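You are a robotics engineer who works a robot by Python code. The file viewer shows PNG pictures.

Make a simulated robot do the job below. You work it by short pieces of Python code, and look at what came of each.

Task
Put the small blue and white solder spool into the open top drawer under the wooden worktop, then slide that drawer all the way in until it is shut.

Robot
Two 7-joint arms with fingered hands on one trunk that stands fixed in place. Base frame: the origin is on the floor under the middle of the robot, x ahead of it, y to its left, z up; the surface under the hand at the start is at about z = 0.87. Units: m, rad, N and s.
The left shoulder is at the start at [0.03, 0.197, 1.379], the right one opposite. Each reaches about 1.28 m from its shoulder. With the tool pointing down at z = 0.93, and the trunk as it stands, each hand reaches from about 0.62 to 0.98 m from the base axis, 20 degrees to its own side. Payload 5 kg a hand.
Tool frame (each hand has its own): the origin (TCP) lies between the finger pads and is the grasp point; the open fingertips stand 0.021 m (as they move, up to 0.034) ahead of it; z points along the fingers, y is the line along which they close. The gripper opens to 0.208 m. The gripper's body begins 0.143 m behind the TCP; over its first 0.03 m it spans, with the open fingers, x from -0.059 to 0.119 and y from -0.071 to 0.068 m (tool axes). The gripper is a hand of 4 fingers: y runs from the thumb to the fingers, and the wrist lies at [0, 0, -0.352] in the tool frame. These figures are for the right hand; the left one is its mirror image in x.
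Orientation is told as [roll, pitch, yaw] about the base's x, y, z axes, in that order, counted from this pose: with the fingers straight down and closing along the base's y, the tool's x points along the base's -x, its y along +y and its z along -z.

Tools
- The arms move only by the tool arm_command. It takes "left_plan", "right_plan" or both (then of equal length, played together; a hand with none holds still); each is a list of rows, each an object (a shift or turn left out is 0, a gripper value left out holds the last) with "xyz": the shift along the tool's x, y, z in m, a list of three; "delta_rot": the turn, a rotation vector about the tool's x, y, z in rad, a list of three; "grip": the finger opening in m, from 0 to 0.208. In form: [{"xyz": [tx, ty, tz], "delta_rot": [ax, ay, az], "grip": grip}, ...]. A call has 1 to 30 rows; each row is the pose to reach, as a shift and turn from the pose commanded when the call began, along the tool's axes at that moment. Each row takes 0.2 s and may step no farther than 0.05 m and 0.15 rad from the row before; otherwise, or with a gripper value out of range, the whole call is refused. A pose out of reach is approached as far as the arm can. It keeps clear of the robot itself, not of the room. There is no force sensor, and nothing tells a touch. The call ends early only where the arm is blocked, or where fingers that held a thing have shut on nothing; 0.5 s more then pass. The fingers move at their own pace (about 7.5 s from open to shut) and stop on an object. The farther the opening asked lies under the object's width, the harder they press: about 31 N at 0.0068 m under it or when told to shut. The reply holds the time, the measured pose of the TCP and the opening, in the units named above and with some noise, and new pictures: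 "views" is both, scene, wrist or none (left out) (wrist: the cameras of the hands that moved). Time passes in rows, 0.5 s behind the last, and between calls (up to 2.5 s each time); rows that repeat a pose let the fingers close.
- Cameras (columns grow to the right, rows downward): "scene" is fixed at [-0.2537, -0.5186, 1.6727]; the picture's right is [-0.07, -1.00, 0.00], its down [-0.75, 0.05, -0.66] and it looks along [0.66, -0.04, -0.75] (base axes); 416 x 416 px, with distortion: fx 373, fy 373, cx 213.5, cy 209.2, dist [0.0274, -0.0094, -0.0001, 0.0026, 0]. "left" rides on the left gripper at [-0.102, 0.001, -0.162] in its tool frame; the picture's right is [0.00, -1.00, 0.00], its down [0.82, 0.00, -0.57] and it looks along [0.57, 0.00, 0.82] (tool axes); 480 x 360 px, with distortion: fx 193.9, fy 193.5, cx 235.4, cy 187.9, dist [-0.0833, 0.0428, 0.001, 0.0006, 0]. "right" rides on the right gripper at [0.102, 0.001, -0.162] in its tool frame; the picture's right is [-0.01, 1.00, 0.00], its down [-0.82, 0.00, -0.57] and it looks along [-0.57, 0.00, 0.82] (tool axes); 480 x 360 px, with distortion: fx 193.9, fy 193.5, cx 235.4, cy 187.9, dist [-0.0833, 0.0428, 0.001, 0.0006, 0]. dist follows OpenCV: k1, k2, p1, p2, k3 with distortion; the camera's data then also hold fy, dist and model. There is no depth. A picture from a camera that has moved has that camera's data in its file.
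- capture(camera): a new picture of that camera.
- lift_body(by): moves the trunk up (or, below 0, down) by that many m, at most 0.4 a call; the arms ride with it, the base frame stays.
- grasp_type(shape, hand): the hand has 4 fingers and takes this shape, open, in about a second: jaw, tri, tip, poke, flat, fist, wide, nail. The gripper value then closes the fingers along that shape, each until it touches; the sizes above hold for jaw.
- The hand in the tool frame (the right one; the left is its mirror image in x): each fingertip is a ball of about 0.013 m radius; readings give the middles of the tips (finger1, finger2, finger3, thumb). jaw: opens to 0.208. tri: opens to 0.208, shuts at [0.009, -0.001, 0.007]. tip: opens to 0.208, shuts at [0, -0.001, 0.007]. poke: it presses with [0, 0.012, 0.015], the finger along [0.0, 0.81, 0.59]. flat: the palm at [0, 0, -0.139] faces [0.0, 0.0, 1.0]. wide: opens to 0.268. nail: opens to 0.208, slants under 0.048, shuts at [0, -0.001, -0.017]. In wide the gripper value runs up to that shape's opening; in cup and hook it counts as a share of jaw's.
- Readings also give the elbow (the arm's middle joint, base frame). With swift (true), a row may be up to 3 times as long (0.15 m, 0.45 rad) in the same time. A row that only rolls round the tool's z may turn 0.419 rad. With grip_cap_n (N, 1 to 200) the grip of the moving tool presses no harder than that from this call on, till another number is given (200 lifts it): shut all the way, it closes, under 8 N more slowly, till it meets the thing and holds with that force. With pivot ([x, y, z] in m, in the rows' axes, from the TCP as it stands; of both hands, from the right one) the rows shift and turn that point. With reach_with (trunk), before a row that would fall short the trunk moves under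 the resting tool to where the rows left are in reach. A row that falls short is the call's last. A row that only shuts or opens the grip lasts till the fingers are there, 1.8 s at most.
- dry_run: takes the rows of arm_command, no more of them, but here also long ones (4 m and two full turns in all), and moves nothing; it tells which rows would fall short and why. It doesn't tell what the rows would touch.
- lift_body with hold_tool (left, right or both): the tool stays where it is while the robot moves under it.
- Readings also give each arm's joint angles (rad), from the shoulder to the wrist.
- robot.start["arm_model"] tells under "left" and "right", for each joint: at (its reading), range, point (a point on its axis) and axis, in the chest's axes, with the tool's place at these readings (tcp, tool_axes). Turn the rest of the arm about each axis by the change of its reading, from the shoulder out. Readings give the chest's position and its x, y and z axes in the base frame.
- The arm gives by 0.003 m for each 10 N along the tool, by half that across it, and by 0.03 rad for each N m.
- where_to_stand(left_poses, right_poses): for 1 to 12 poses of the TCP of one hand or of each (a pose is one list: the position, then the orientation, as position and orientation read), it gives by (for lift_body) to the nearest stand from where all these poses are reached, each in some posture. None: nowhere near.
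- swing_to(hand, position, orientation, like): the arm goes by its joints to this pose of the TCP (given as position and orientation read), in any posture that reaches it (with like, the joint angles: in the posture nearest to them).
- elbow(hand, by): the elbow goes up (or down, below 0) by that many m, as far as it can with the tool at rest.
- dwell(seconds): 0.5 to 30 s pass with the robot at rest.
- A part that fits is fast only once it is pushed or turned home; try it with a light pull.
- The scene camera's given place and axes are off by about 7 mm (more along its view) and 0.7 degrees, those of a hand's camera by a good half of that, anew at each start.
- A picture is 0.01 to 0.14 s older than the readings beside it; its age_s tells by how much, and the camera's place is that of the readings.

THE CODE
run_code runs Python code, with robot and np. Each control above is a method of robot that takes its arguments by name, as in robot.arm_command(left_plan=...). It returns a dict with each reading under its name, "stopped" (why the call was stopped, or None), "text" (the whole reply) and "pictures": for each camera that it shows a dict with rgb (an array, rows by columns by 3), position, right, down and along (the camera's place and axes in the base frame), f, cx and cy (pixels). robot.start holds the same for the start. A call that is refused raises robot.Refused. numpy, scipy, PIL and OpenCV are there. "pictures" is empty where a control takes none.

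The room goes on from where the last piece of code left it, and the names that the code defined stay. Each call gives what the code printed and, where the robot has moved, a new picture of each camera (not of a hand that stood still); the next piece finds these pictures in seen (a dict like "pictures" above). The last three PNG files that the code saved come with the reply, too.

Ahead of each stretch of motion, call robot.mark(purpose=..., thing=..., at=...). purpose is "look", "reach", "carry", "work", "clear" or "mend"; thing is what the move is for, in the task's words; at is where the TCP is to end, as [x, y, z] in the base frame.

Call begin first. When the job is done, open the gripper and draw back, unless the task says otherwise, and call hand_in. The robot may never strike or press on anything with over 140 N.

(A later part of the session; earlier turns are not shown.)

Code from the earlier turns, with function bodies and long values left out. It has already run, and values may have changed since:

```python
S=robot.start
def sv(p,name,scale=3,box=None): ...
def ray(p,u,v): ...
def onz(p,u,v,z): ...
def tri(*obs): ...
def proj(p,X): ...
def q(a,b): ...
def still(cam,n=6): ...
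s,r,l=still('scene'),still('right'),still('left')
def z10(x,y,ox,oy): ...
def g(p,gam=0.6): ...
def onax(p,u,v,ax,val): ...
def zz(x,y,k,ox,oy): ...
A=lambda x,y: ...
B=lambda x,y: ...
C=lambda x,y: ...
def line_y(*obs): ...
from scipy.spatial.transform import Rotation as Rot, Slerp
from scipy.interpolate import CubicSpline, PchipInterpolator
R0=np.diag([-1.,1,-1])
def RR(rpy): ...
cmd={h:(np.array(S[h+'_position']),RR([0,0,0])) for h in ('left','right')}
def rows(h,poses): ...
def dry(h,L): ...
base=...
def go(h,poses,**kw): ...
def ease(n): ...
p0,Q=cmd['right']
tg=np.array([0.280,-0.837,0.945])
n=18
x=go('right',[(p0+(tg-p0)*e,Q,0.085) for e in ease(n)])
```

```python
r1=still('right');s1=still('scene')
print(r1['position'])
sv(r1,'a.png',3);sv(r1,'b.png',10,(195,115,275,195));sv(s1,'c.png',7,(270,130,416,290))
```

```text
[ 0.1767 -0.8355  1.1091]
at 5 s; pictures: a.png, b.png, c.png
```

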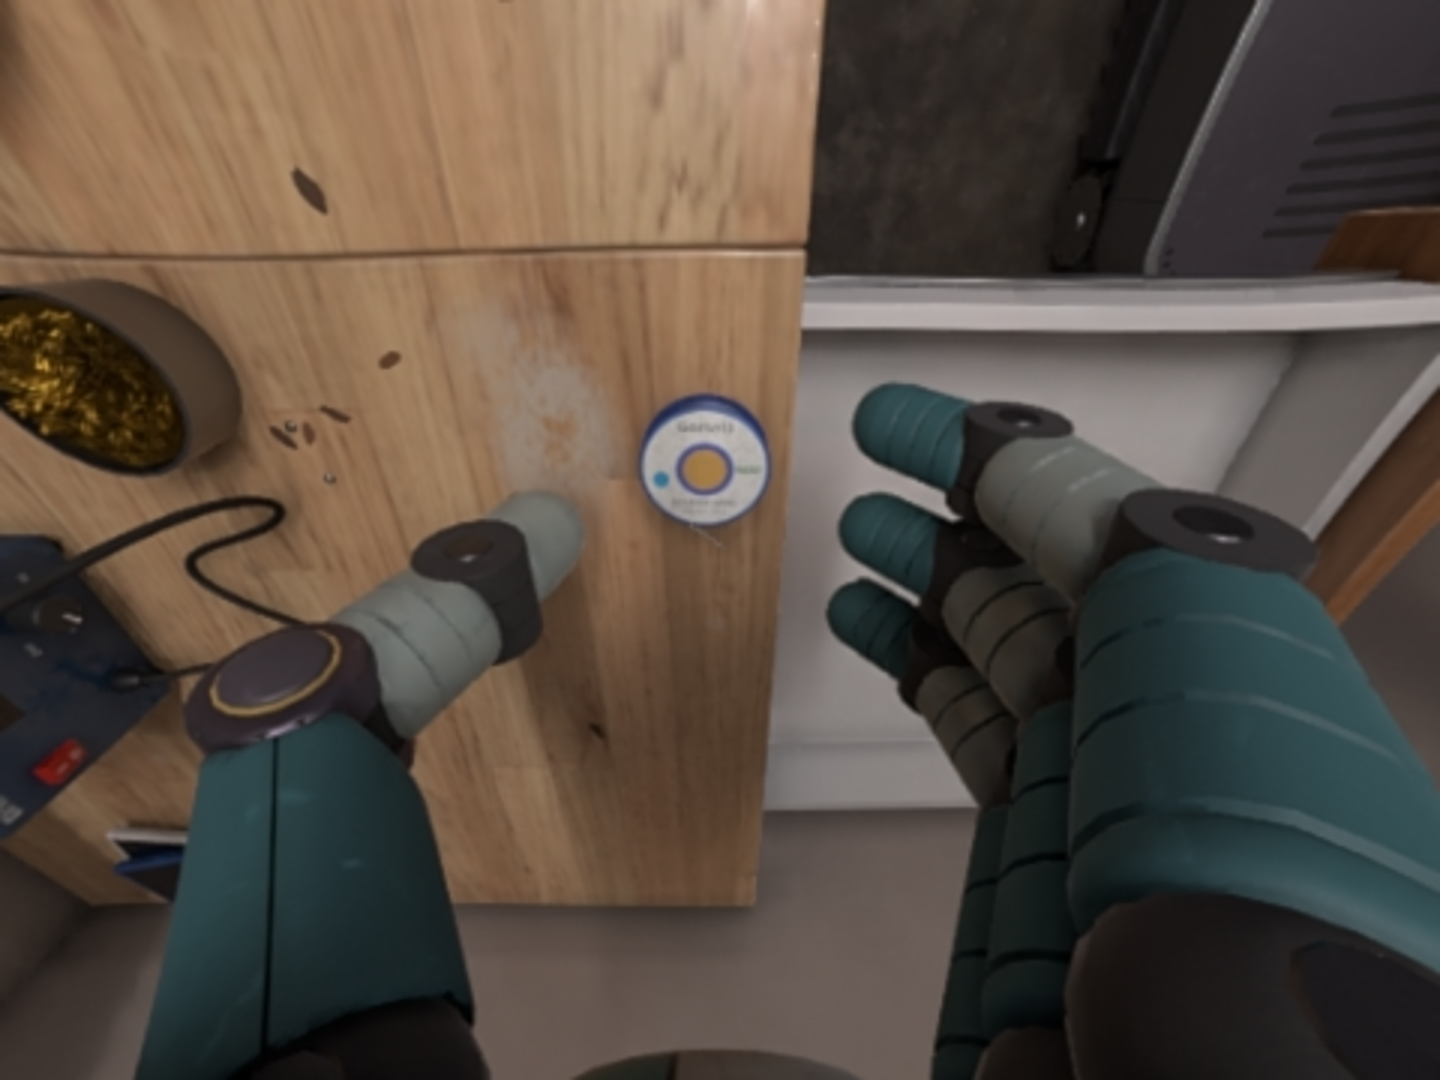

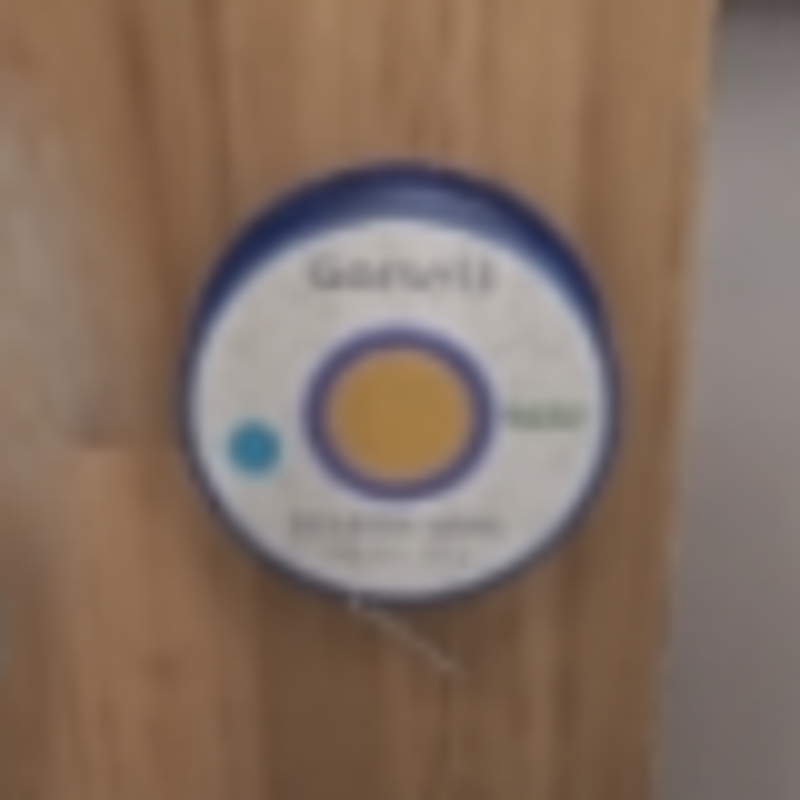

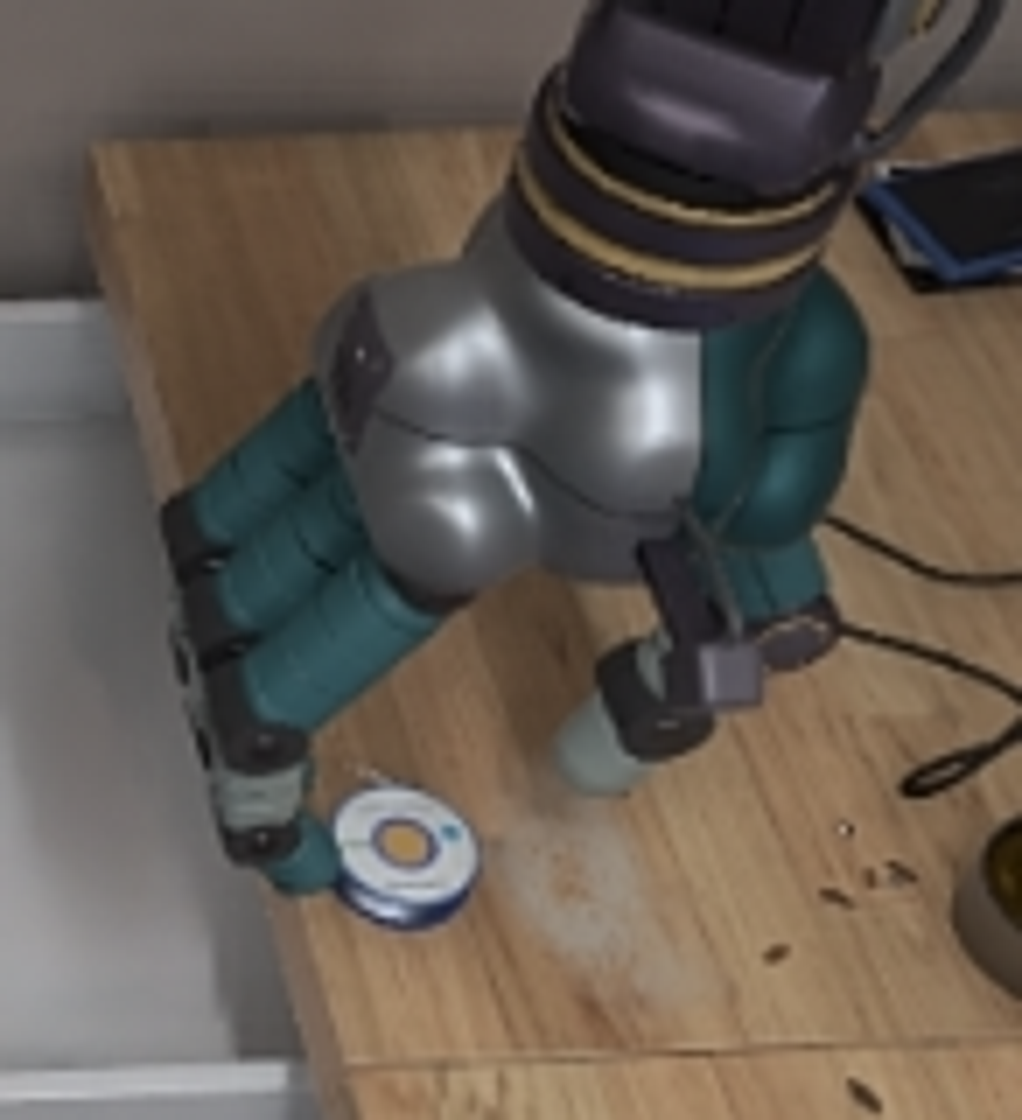

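```python
print('spool',tri((r,*z10(369,383,225,90)),(r1,*z10(400,414,195,115))),tri((r,*z10(369,383,225,90)),(r1,*z10(400,414,195,115)),(s,*z10(328,305,295,220))))
for a,b in [((566,214),(310,190)),((593,315),(390,360)),((550,350),(335,414)),((850,248),(806,247)),((689,591),(596,731)),((793,757),(755,905))]:
    print(tri((r,*q(*a)),(r1,*q(*b))))
for z in (0.886,0.890): print([onax(r1,*z10(a,b,195,115),2,z) for a,b in [(400,414),(180,414),(622,414),(400,605)]])
print('bottom rim',[onax(r1,*z10(400,160,195,115),2,z) for z in (0.868,0.872)])
tp=np.array(x['right_position']);Qm=RR(x['right_orientation'])
print((proj(r1,tp+np.array(x['right_fingertips'])@Qm.T)+.5)*3-.5)
print('floor',line_y((r,*q(900,643)),(r1,*q(850,742)),(s,*A(500,307))),line_y((r,*q(900,643)),(r1,*q(850,742))))
```

```text
spool (array([ 0.2788, -0.8369,  0.8943]), [0.0, 0.0]) (array([ 0.2756, -0.8382,  0.8975]), [0.0023, 0.002, 0.0042])
(array([ 0.1789, -0.9729,  0.8761]), [0.0002, 0.0002])
(array([ 0.2373, -0.9626,  0.8764]), [0.0001, 0.0001])
(array([ 0.2597, -0.9945,  0.8749]), [0.0001, 0.0001])
(array([ 0.1991, -0.7995,  0.8742]), [0.0006, 0.0006])
(array([ 0.4641, -0.9055,  0.8757]), [0.0003, 0.0003])
(array([ 0.6919, -0.7975,  0.8778]), [0.0004, 0.0004])
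[array([ 0.2828, -0.8369,  0.886 ]), array([ 0.2825, -0.8647,  0.886 ]), array([ 0.283 , -0.8089,  0.886 ]), array([ 0.3109, -0.8372,  0.886 ])]
[array([ 0.2809, -0.8369,  0.89  ]), array([ 0.2806, -0.8642,  0.89  ]), array([ 0.2811, -0.8094,  0.89  ]), array([ 0.3085, -0.8371,  0.89  ])]
bottom rim [array([ 0.256 , -0.8367,  0.868 ]), array([ 0.2547, -0.8367,  0.872 ])]
[[887.72694985 417.17510103]
 [870.88968706 520.97946936]
 [857.62812005 604.49349836]
 [542.69681613 526.58177116]]
floor [0.6487 0.7408] [0.6552 0.7361]
at 5 s; pictures: none, as the robot has not moved
```

```python
p0,Q=cmd['right'];tg=np.array([0.281,-0.838,0.894])
robot.mark(purpose='reach',thing='solder spool',at=[0.279,-0.837,0.895])
L=[(p0+(tg-p0)*e,Q,0.075) for e in ease(6)]+[(tg,Q,0.03)]
x=go('right',L,grip_cap_n=12)
```

```text
stopped: None
time_s 7.9
right_position [0.2793, -0.8365, 0.897]
right_orientation [0.001, 0.001, 0.0]
right_finger_gap 0.0467
right_shape jaw
right_fingertips [[0.0368, 0.0305, 0.0067], [0.0004, 0.0398, 0.0097], [-0.0363, 0.031, 0.007], [-0.0006, -0.0369, 0.0054]]
right_joint angles [1.543, 0.702, 0.49, 1.63, -0.749, 0.66, -2.222]
right_elbow [0.0626, -0.6317, 1.5809]
right joints allow a turn about the tool's z of [6.283, -1.047]
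chest position [0.0036, -0.004, 1.376]
at 8 s; pictures: scene, right
```

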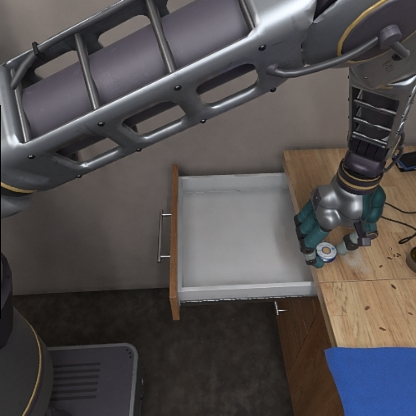

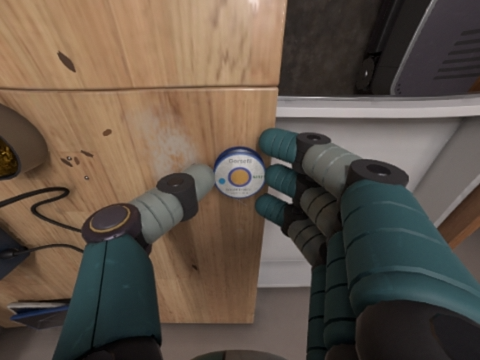

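```python
def path(W,n,O=None,G=None):
    W=np.array(W,float);d=np.r_[0,np.cumsum(np.linalg.norm(np.diff(W,axis=0),axis=1))];d/=d[-1]
    f=PchipInterpolator(d,W);e=ease(n)
    o=PchipInterpolator(d,np.radians(np.array(O,float)))(e) if O is not None else None
    return [(f(t),RR(o[i]) if o is not None else cmd['right'][1],G) for i,t in enumerate(e)]
rg=still('right',3)
p0,Q=cmd['right']
L=path([p0,p0+[0,0,0.025],(0.31,-0.80,0.94),(0.385,-0.675,0.92),(0.41,-0.64,0.85),(0.41,-0.638,0.785)],18)
print(np.array([a[0] for a in L]).round(3))
robot.mark(purpose='carry',thing='solder spool',at=[0.41,-0.638,0.761])
x=go('right',L)
r2=still('right');s2=still('scene')
sv(r2,'a.png',3);sv(s2,'b.png',3)
```

```text
[[ 0.281 -0.838  0.898]
 [ 0.281 -0.838  0.909]
 [ 0.281 -0.838  0.921]
 [ 0.289 -0.828  0.931]
 [ 0.306 -0.806  0.939]
 [ 0.32  -0.784  0.94 ]
 [ 0.336 -0.758  0.938]
 [ 0.353 -0.729  0.934]
 [ 0.368 -0.702  0.929]
 [ 0.382 -0.68   0.922]
 [ 0.394 -0.662  0.908]
 [ 0.405 -0.648  0.882]
 [ 0.41  -0.64   0.855]
 [ 0.41  -0.639  0.833]
 [ 0.41  -0.638  0.814]
 [ 0.41  -0.638  0.798]
 [ 0.41  -0.638  0.789]
 [ 0.41  -0.638  0.785]]
stopped: None
time_s 12.1
right_position [0.4075, -0.6364, 0.787]
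right_orientation [0.001, 0.001, -0.001]
right_finger_gap 0.0439
right_shape jaw
right_fingertips [[0.0372, 0.0292, 0.0073], [0.0004, 0.0398, 0.0097], [-0.037, 0.0292, 0.0071], [-0.0008, -0.0384, 0.0063]]
right_joint angles [1.079, 0.819, 0.206, 1.85, -1.105, 0.393, -1.508]
right_elbow [0.2151, -0.6087, 1.5438]
right joints allow a turn about the tool's z of [6.283, -1.571]
chest position [0.0044, -0.0043, 1.3774]
at 12 s; pictures: scene, right, a.png, b.png
```

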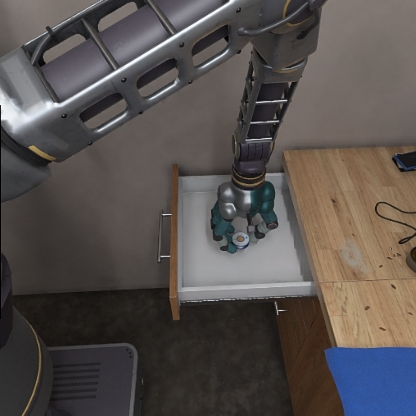

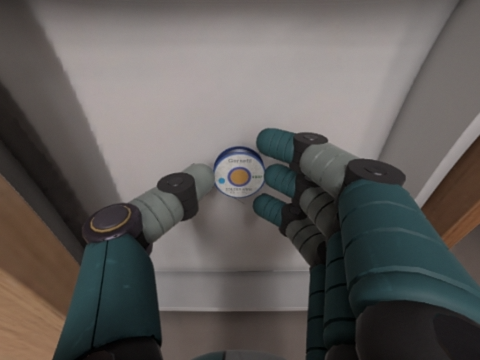

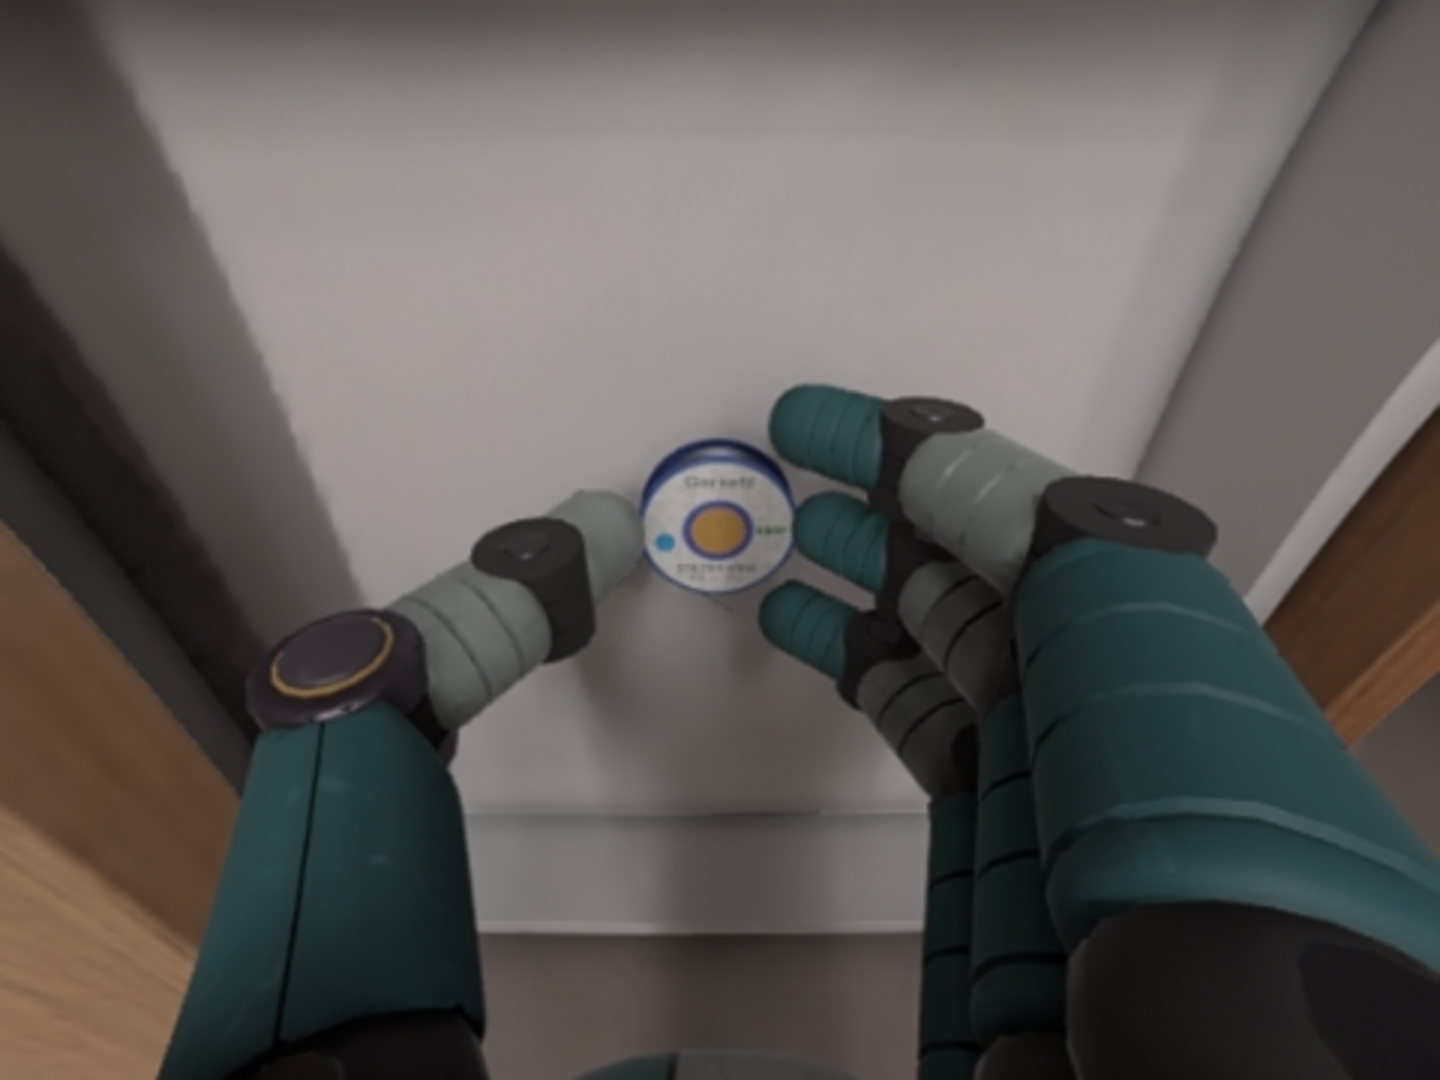

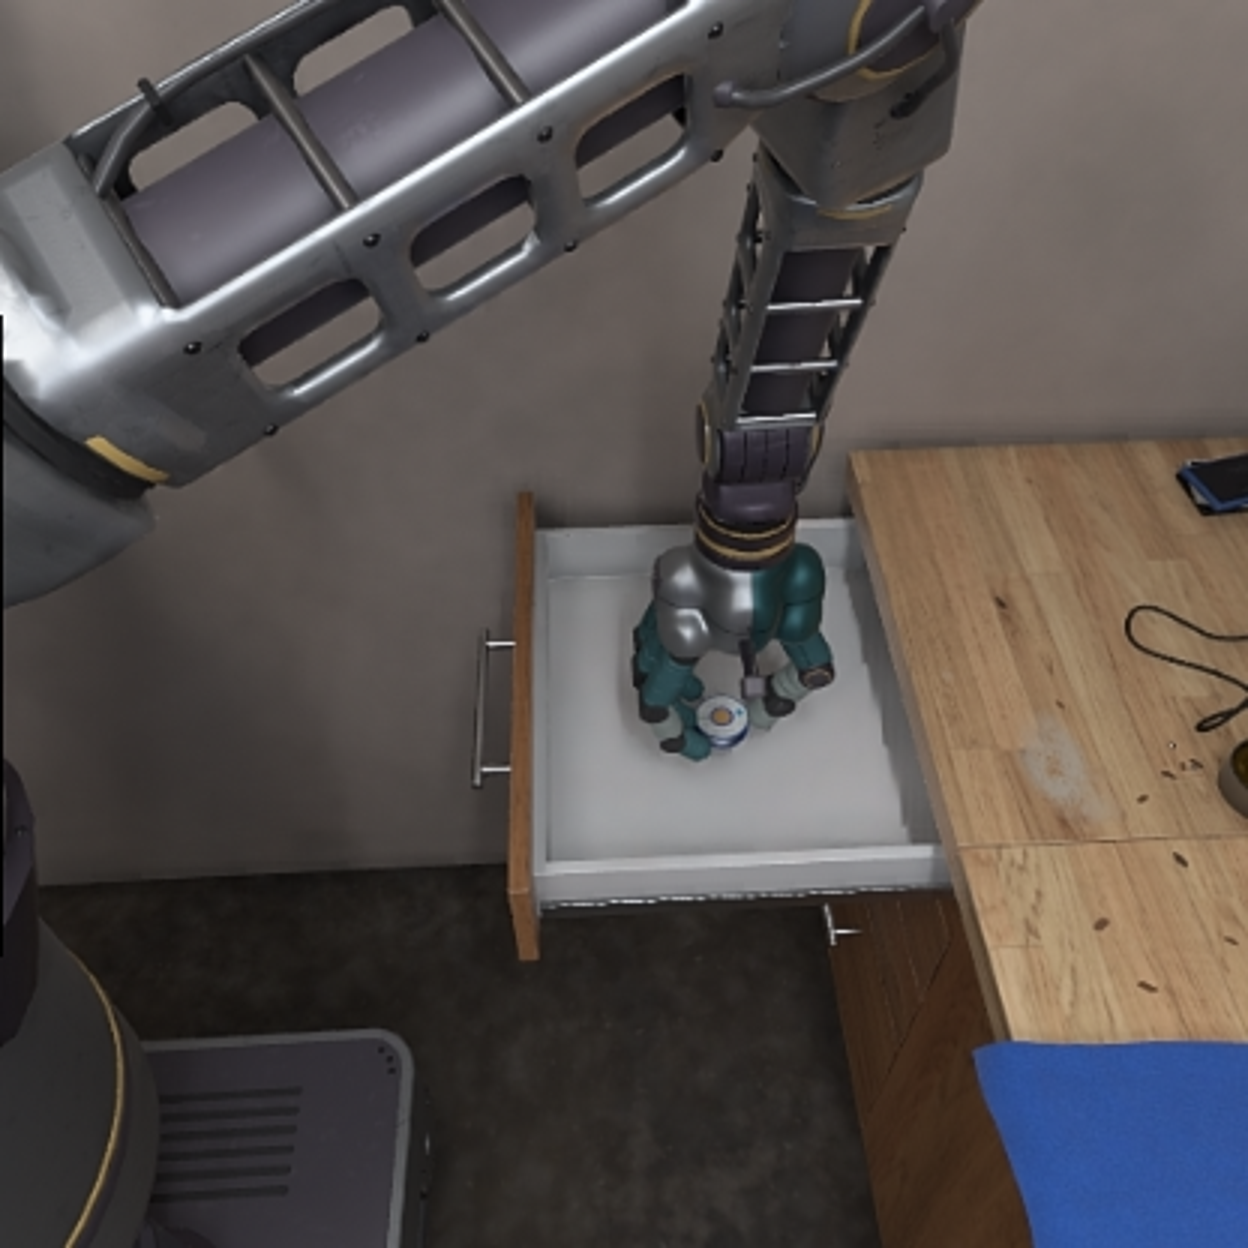

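```python
print('floor',line_y((r,*q(900,643)),(r1,*q(850,742)),(r2,*q(710,814))),line_y((r,*q(900,643)),(r2,*q(710,814))))
print('top',line_y((r,*q(900,689)),(r1,*q(850,808)),(r2,*q(710,934))))
def line_x(*obs):
    M=[];b=[]
    for p,u,v in obs:
        o,d=ray(p,u,v); n=np.array([d[2],-d[1]]);n/=np.linalg.norm(n);M.append(n);b.append(n@o[[1,2]])
    return np.linalg.lstsq(np.array(M),np.array(b),rcond=None)[0].round(4)
print('front floor line',line_x((r2,*q(1255,220)),(r1,*q(1260,410)),(r,*q(1172,355))))
print('front floor line y=-.47',onax(r2,*q(1255,220),1,-0.47))
```

```text
floor [0.6605 0.7308] [0.6608 0.73  ]
top [0.6677 0.8021]
front floor line [-0.4486  0.7258]
front floor line y=-.47 [ 0.3192 -0.47    0.75  ]
at 12 s; pictures: none, as the robot has not moved
```

```python
p0,Q=cmd['right'];tg=np.array([0.41,-0.638,0.7525])
robot.mark(purpose='carry',thing='solder spool',at=[0.408,-0.637,0.755])
x=go('right',[(p0+(tg-p0)*e,Q,None) for e in ease(5)])
r3=still('right')
im=np.hstack([p['rgb'][115:245,170:310] for p in (rg,r2,r3)])
sv({'rgb':im},'a.png',4)
```

```text
stopped: None
time_s 13.5
right_position [0.408, -0.6363, 0.7542]
right_orientation [0.002, 0.003, 0.0]
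right_finger_gap 0.0425
right_shape jaw
right_fingertips [[0.0369, 0.0281, 0.007], [0.0004, 0.0398, 0.0097], [-0.0368, 0.0277, 0.007], [0.0, -0.037, 0.0056]]
right_joint angles [1.059, 0.876, 0.169, 1.815, -1.133, 0.36, -1.482]
right_elbow [0.2312, -0.6118, 1.5163]
right joints allow a turn about the tool's z of [6.283, -1.571]
chest position [0.0045, -0.0043, 1.3774]
at 13 s; pictures: scene, right, a.png
```

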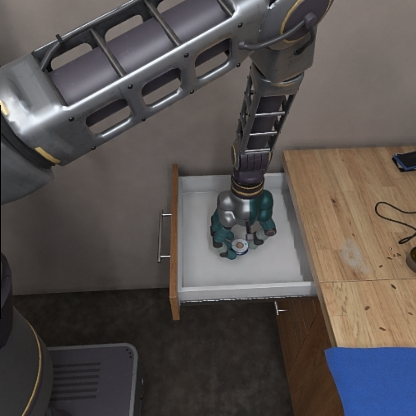

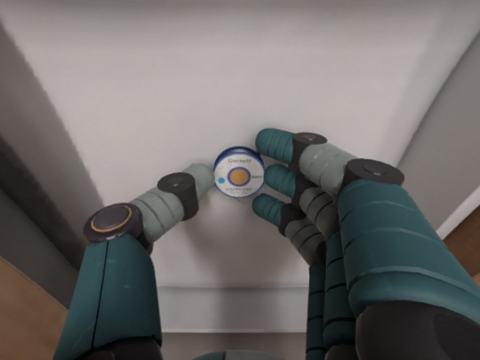

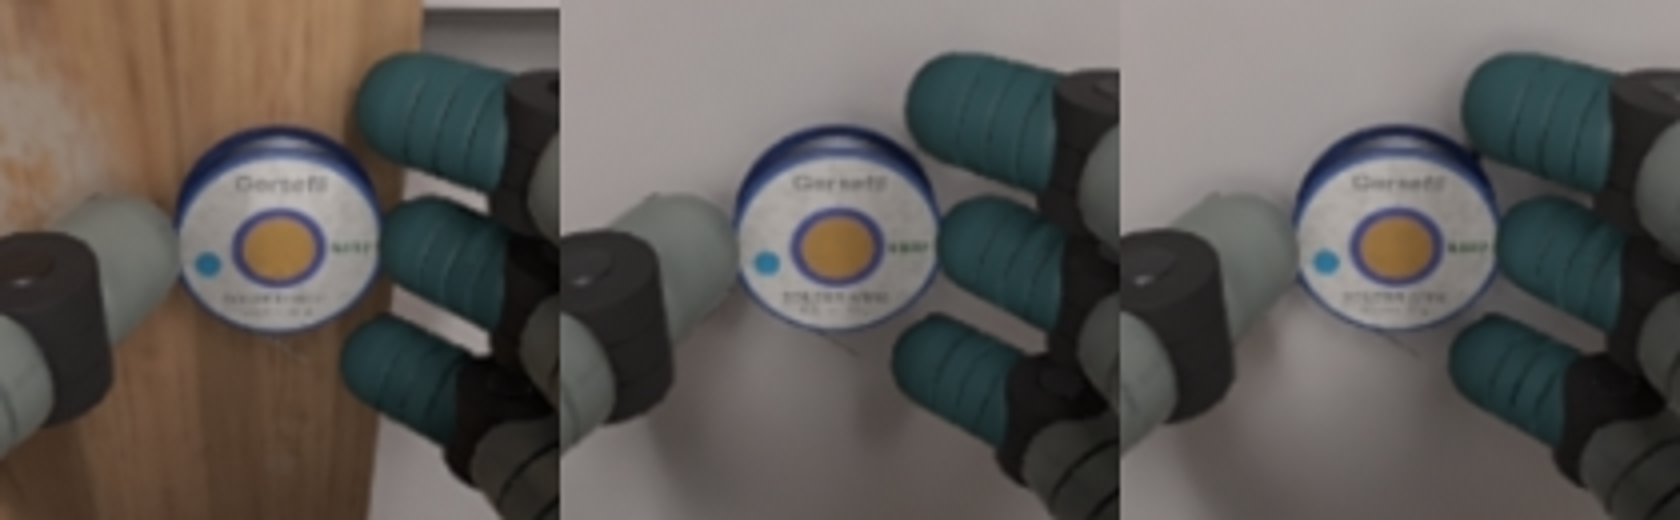

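```python
tp0=np.array(S['right_position']);Qs=RR(S['right_orientation'])
def tool_pt(u,v,xx):
    o,d=ray(r,*q(u,v));o=Qs.T@(o-tp0);d=Qs.T@d;return (o+d*(xx-o[0])/d[0]).round(4)
print('finger joints',tool_pt(1177,428,0.051),tool_pt(1287,540,0.052),'thumb',tool_pt(307,551,0.015),tool_pt(262,678,0.019))
Ft=np.array([0,0.1165,0.009])
def tcpF(F,th): return np.array(F)-RR(np.radians([-th,0,0]))@Ft
print(tcpF((0.446,-0.39,0.86),50),tcpF((0.446,-0.81,0.797),50))
dry('right',[((0.41,-0.638,0.80),(0,0,0)),((0.425,-0.58,0.90),(-22,0,0)),(tcpF((0.446,-0.39,0.86),50),(-50,0,0)),(tcpF((0.446,-0.41,0.797),50),(-50,0,0)),(tcpF((0.446,-0.6,0.797),50),(-50,0,0)),(tcpF((0.446,-0.82,0.797),50),(-50,0,0))]);
print('front top inner edge',line_x((r2,*q(1385,668)),(s,*A(190,600)),(r,*q(1300,330))))
print('front top outer edge',line_x((r2,*q(1395,706)),(s,*A(155,600)),(r,*q(1325,338))))
print('front top outer edge +left',line_x((r2,*q(1395,706)),(l,*B(520,625)),(s,*A(155,600)),(r,*q(1325,338))))
print('worktop top edge',line_x((r2,*q(100,885)),(r1,*q(790,450)),(r,*q(828,480))),'lower',onax(r2,*q(100,640),1,-0.799))
```

```text
finger joints [ 0.051   0.1114 -0.0344] [ 0.052   0.0935 -0.0856] thumb [ 0.015  -0.1116 -0.0311] [ 0.019  -0.0888 -0.0833]
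[ 0.446      -0.45799036  0.95502927] [ 0.446      -0.87799036  0.89202927]
every row is in reach
right fingertips at the last pose, as now bent (base frame): [[0.408, -0.874, 0.868], [0.445, -0.868, 0.858], [0.482, -0.874, 0.868], [0.445, -0.915, 0.918]]
front top inner edge [-0.4563  0.8413]
front top outer edge [-0.4393  0.8411]
front top outer edge +left [-0.4331  0.8337]
worktop top edge [-0.798   0.8736] lower [ 0.4088 -0.799   0.8367]
at 13 s; pictures: scene
```

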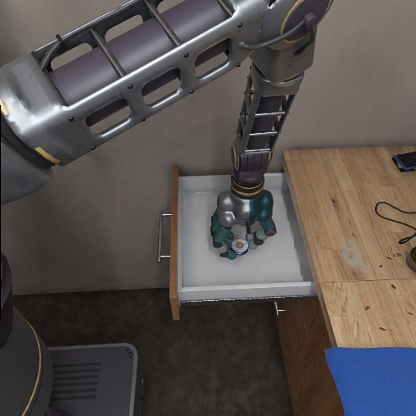

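```python
p0,Q=cmd['right'];a=p0+[0,0,-0.001];tg=np.array([0.412,-0.634,0.83])
robot.mark(purpose='clear',thing='solder spool',at=tg.tolist())
L=[(a,Q,None),(a,Q,0.075)]+[(a+(tg-a)*e,Q,0.12) for e in ease(6)]
x=go('right',L)
r4=still('right',3);sv(r4,'a.png',3)
```

```text
stopped: None
time_s 16.4
right_position [0.411, -0.6313, 0.8314]
right_orientation [0.001, 0.001, 0.0]
right_finger_gap 0.1205
right_shape jaw
right_fingertips [[0.037, 0.0727, 0.0092], [0.0, 0.0713, 0.0087], [-0.0368, 0.0728, 0.0096], [0.0001, -0.0751, 0.0057]]
right_joint angles [1.084, 0.735, 0.243, 1.902, -1.049, 0.429, -1.545]
right_elbow [0.207, -0.599, 1.579]
right joints allow a turn about the tool's z of [6.283, -1.571]
chest position [0.0044, -0.0041, 1.3774]
at 16 s; pictures: scene, right, a.png
```

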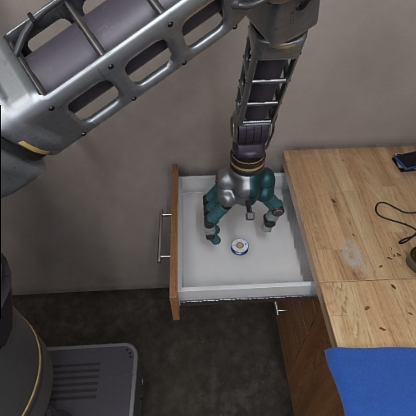

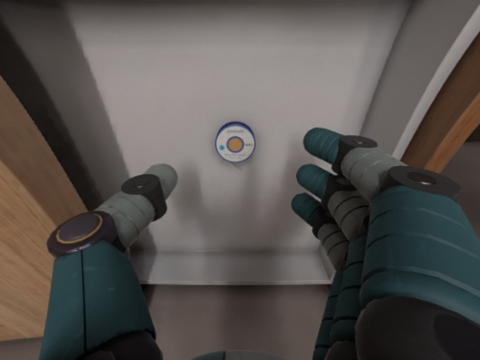

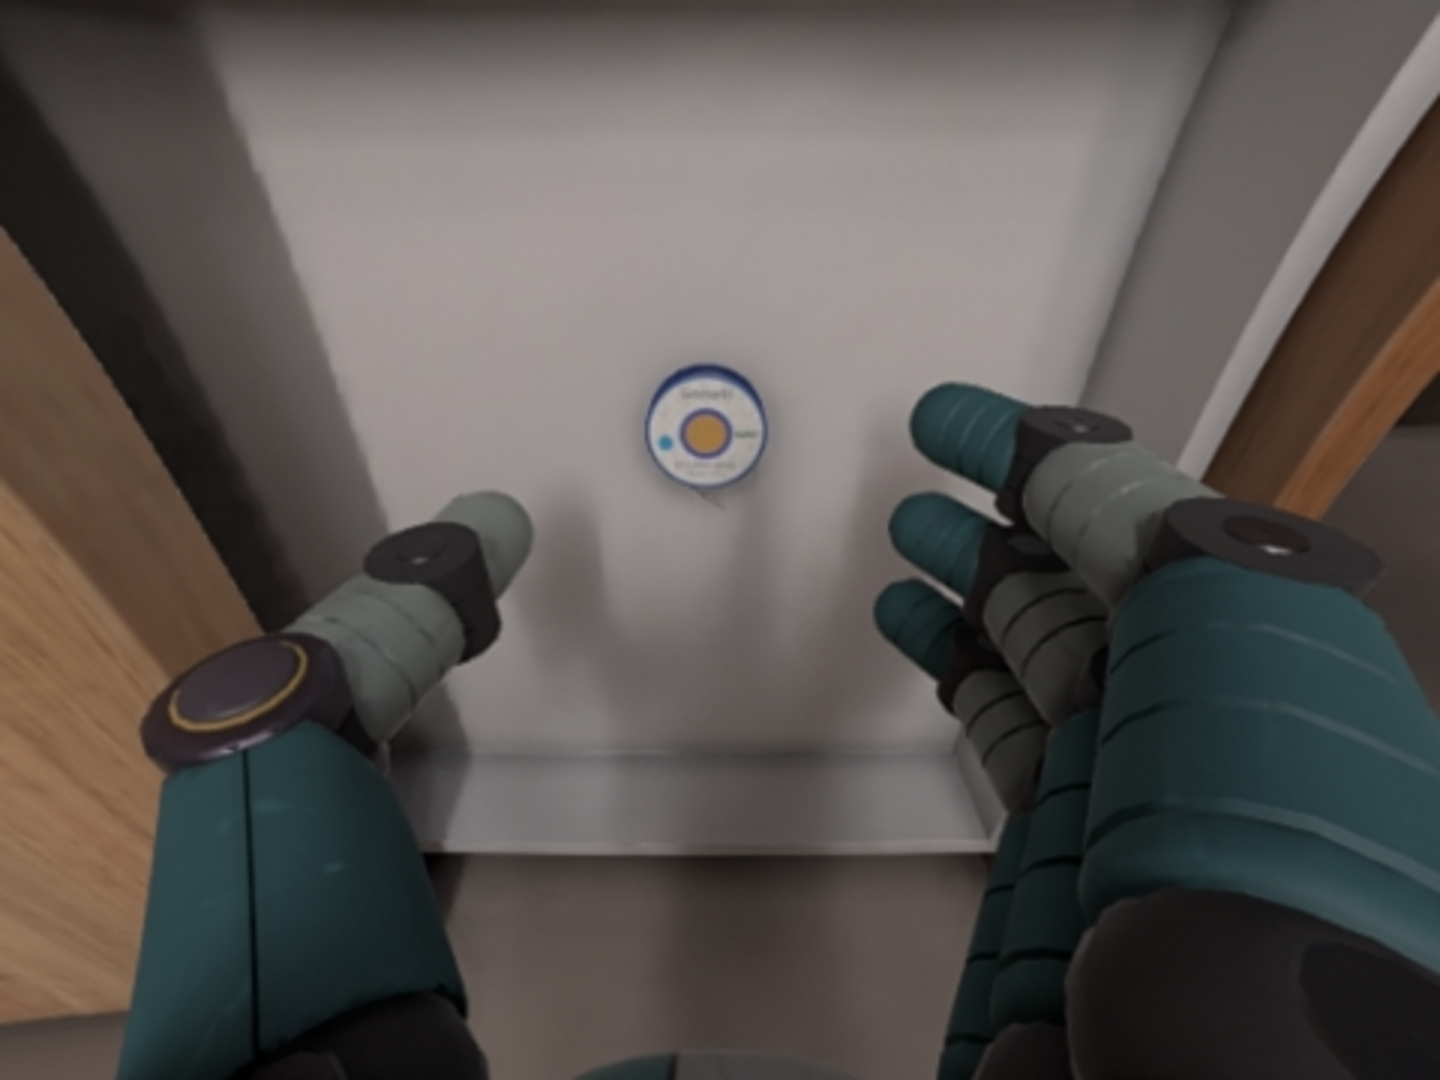

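```python
p0,Q=cmd['right']
W=[p0,(0.418,-0.605,0.905),(0.428,-0.52,0.958),tcpF((0.437,-0.372,0.838),45),tcpF((0.437,-0.358,0.772),45)]
O=[(0,0,0),(-14,0,0),(-34,0,0),(-45,0,0),(-45,0,0)]
L=path(W,17,O,0.208)
for i,(p,Q,g_) in enumerate(L):
    print(p.round(3),(p+Q@Ft).round(3),(p+Q@[0,0,-0.352]).round(3),np.degrees(np.arccos(-Q[2,2])).round(1))
print(robot.dry_run(right_plan=rows('right',L))['text'])
```

```text
[ 0.412 -0.633  0.834] [ 0.412 -0.517  0.824] [ 0.412 -0.63   1.186] 0.5
[ 0.413 -0.632  0.844] [ 0.413 -0.516  0.831] [ 0.413 -0.619  1.195] 2.1
[ 0.414 -0.628  0.859] [ 0.414 -0.512  0.841] [ 0.414 -0.6    1.21 ] 4.5
[ 0.415 -0.621  0.877] [ 0.415 -0.507  0.852] [ 0.415 -0.573  1.226] 7.7
[ 0.417 -0.611  0.896] [ 0.417 -0.499  0.864] [ 0.417 -0.539  1.241] 11.8
[ 0.419 -0.597  0.914] [ 0.419 -0.488  0.872] [ 0.419 -0.497  1.252] 16.5
[ 0.422 -0.576  0.934] [ 0.422 -0.472  0.881] [ 0.422 -0.444  1.26 ] 22.2
[ 0.425 -0.55   0.95 ] [ 0.425 -0.451  0.887] [ 0.425 -0.384  1.261] 28.1
[ 0.428 -0.523  0.958] [ 0.428 -0.43   0.886] [ 0.428 -0.328  1.251] 33.5
[ 0.431 -0.494  0.954] [ 0.431 -0.408  0.874] [ 0.431 -0.274  1.229] 38.6
[ 0.435 -0.465  0.941] [ 0.435 -0.386  0.855] [ 0.435 -0.225  1.198] 43.1
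[ 0.437 -0.448  0.927] [ 0.437 -0.372  0.839] [ 0.437 -0.199  1.176] 45.0
[ 0.437 -0.441  0.911] [ 0.437 -0.365  0.822] [ 0.437 -0.192  1.16 ] 45.0
[ 0.437 -0.437  0.892] [ 0.437 -0.361  0.804] [ 0.437 -0.188  1.141] 45.0
[ 0.437 -0.435  0.876] [ 0.437 -0.359  0.787] [ 0.437 -0.186  1.125] 45.0
[ 0.437 -0.434  0.865] [ 0.437 -0.358  0.776] [ 0.437 -0.185  1.114] 45.0
[ 0.437 -0.434  0.861] [ 0.437 -0.358  0.772] [ 0.437 -0.185  1.11 ] 45.0
every row is in reach
right fingertips at the last pose, as now bent (base frame): [[0.399, -0.387, 0.805], [0.436, -0.388, 0.805], [0.473, -0.387, 0.805], [0.436, -0.489, 0.911]]
at 16 s; pictures: scene
```

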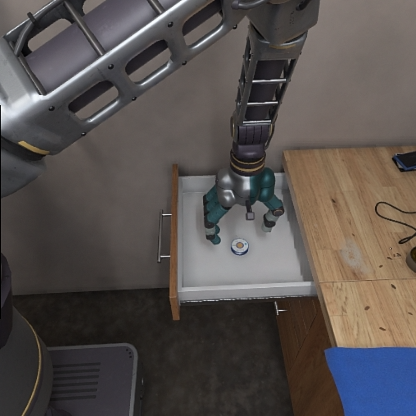

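```python
L=path(W,18,O,0.208)
robot.mark(purpose='reach',thing='top drawer',at=np.round(W[-1],3).tolist())
x=go('right',L,grip_cap_n=200)
def tips(x): return np.array(x['right_position'])+np.array(x['right_fingertips'])@RR(x['right_orientation']).T
print(tips(x).round(4))
r5,s5,l5=still('right'),still('scene'),still('left')
sv(g(r5,.75),'a.png',3);sv(g(s5,.75),'b.png',6,(60,130,240,330));sv(g(l5,.75),'c.png',6,(280,20,480,220))
```

```text
stopped: None
time_s 20.4
right_position [0.4355, -0.4331, 0.8616]
right_orientation [-0.789, -0.002, 0.003]
right_finger_gap 0.2073
right_shape jaw
right_fingertips [[0.0367, 0.1176, 0.009], [0.0006, 0.1166, 0.01], [-0.0374, 0.1157, 0.009], [0.0002, -0.1201, 0.0043]]
right_joint angles [0.23, 1.08, 0.042, 2.236, -1.848, 1.216, 0.178]
right_elbow [0.4627, -0.3554, 1.5215]
right joints allow a turn about the tool's z of [3.142, -3.316]
chest position [0.0053, -0.0016, 1.3769]
[[ 0.3988 -0.3567  0.7717]
 [ 0.4349 -0.358   0.7718]
 [ 0.4729 -0.3579  0.7732]
 [ 0.4354 -0.5208  0.9438]]
at 20 s; pictures: scene, right, a.png, b.png, c.png
```

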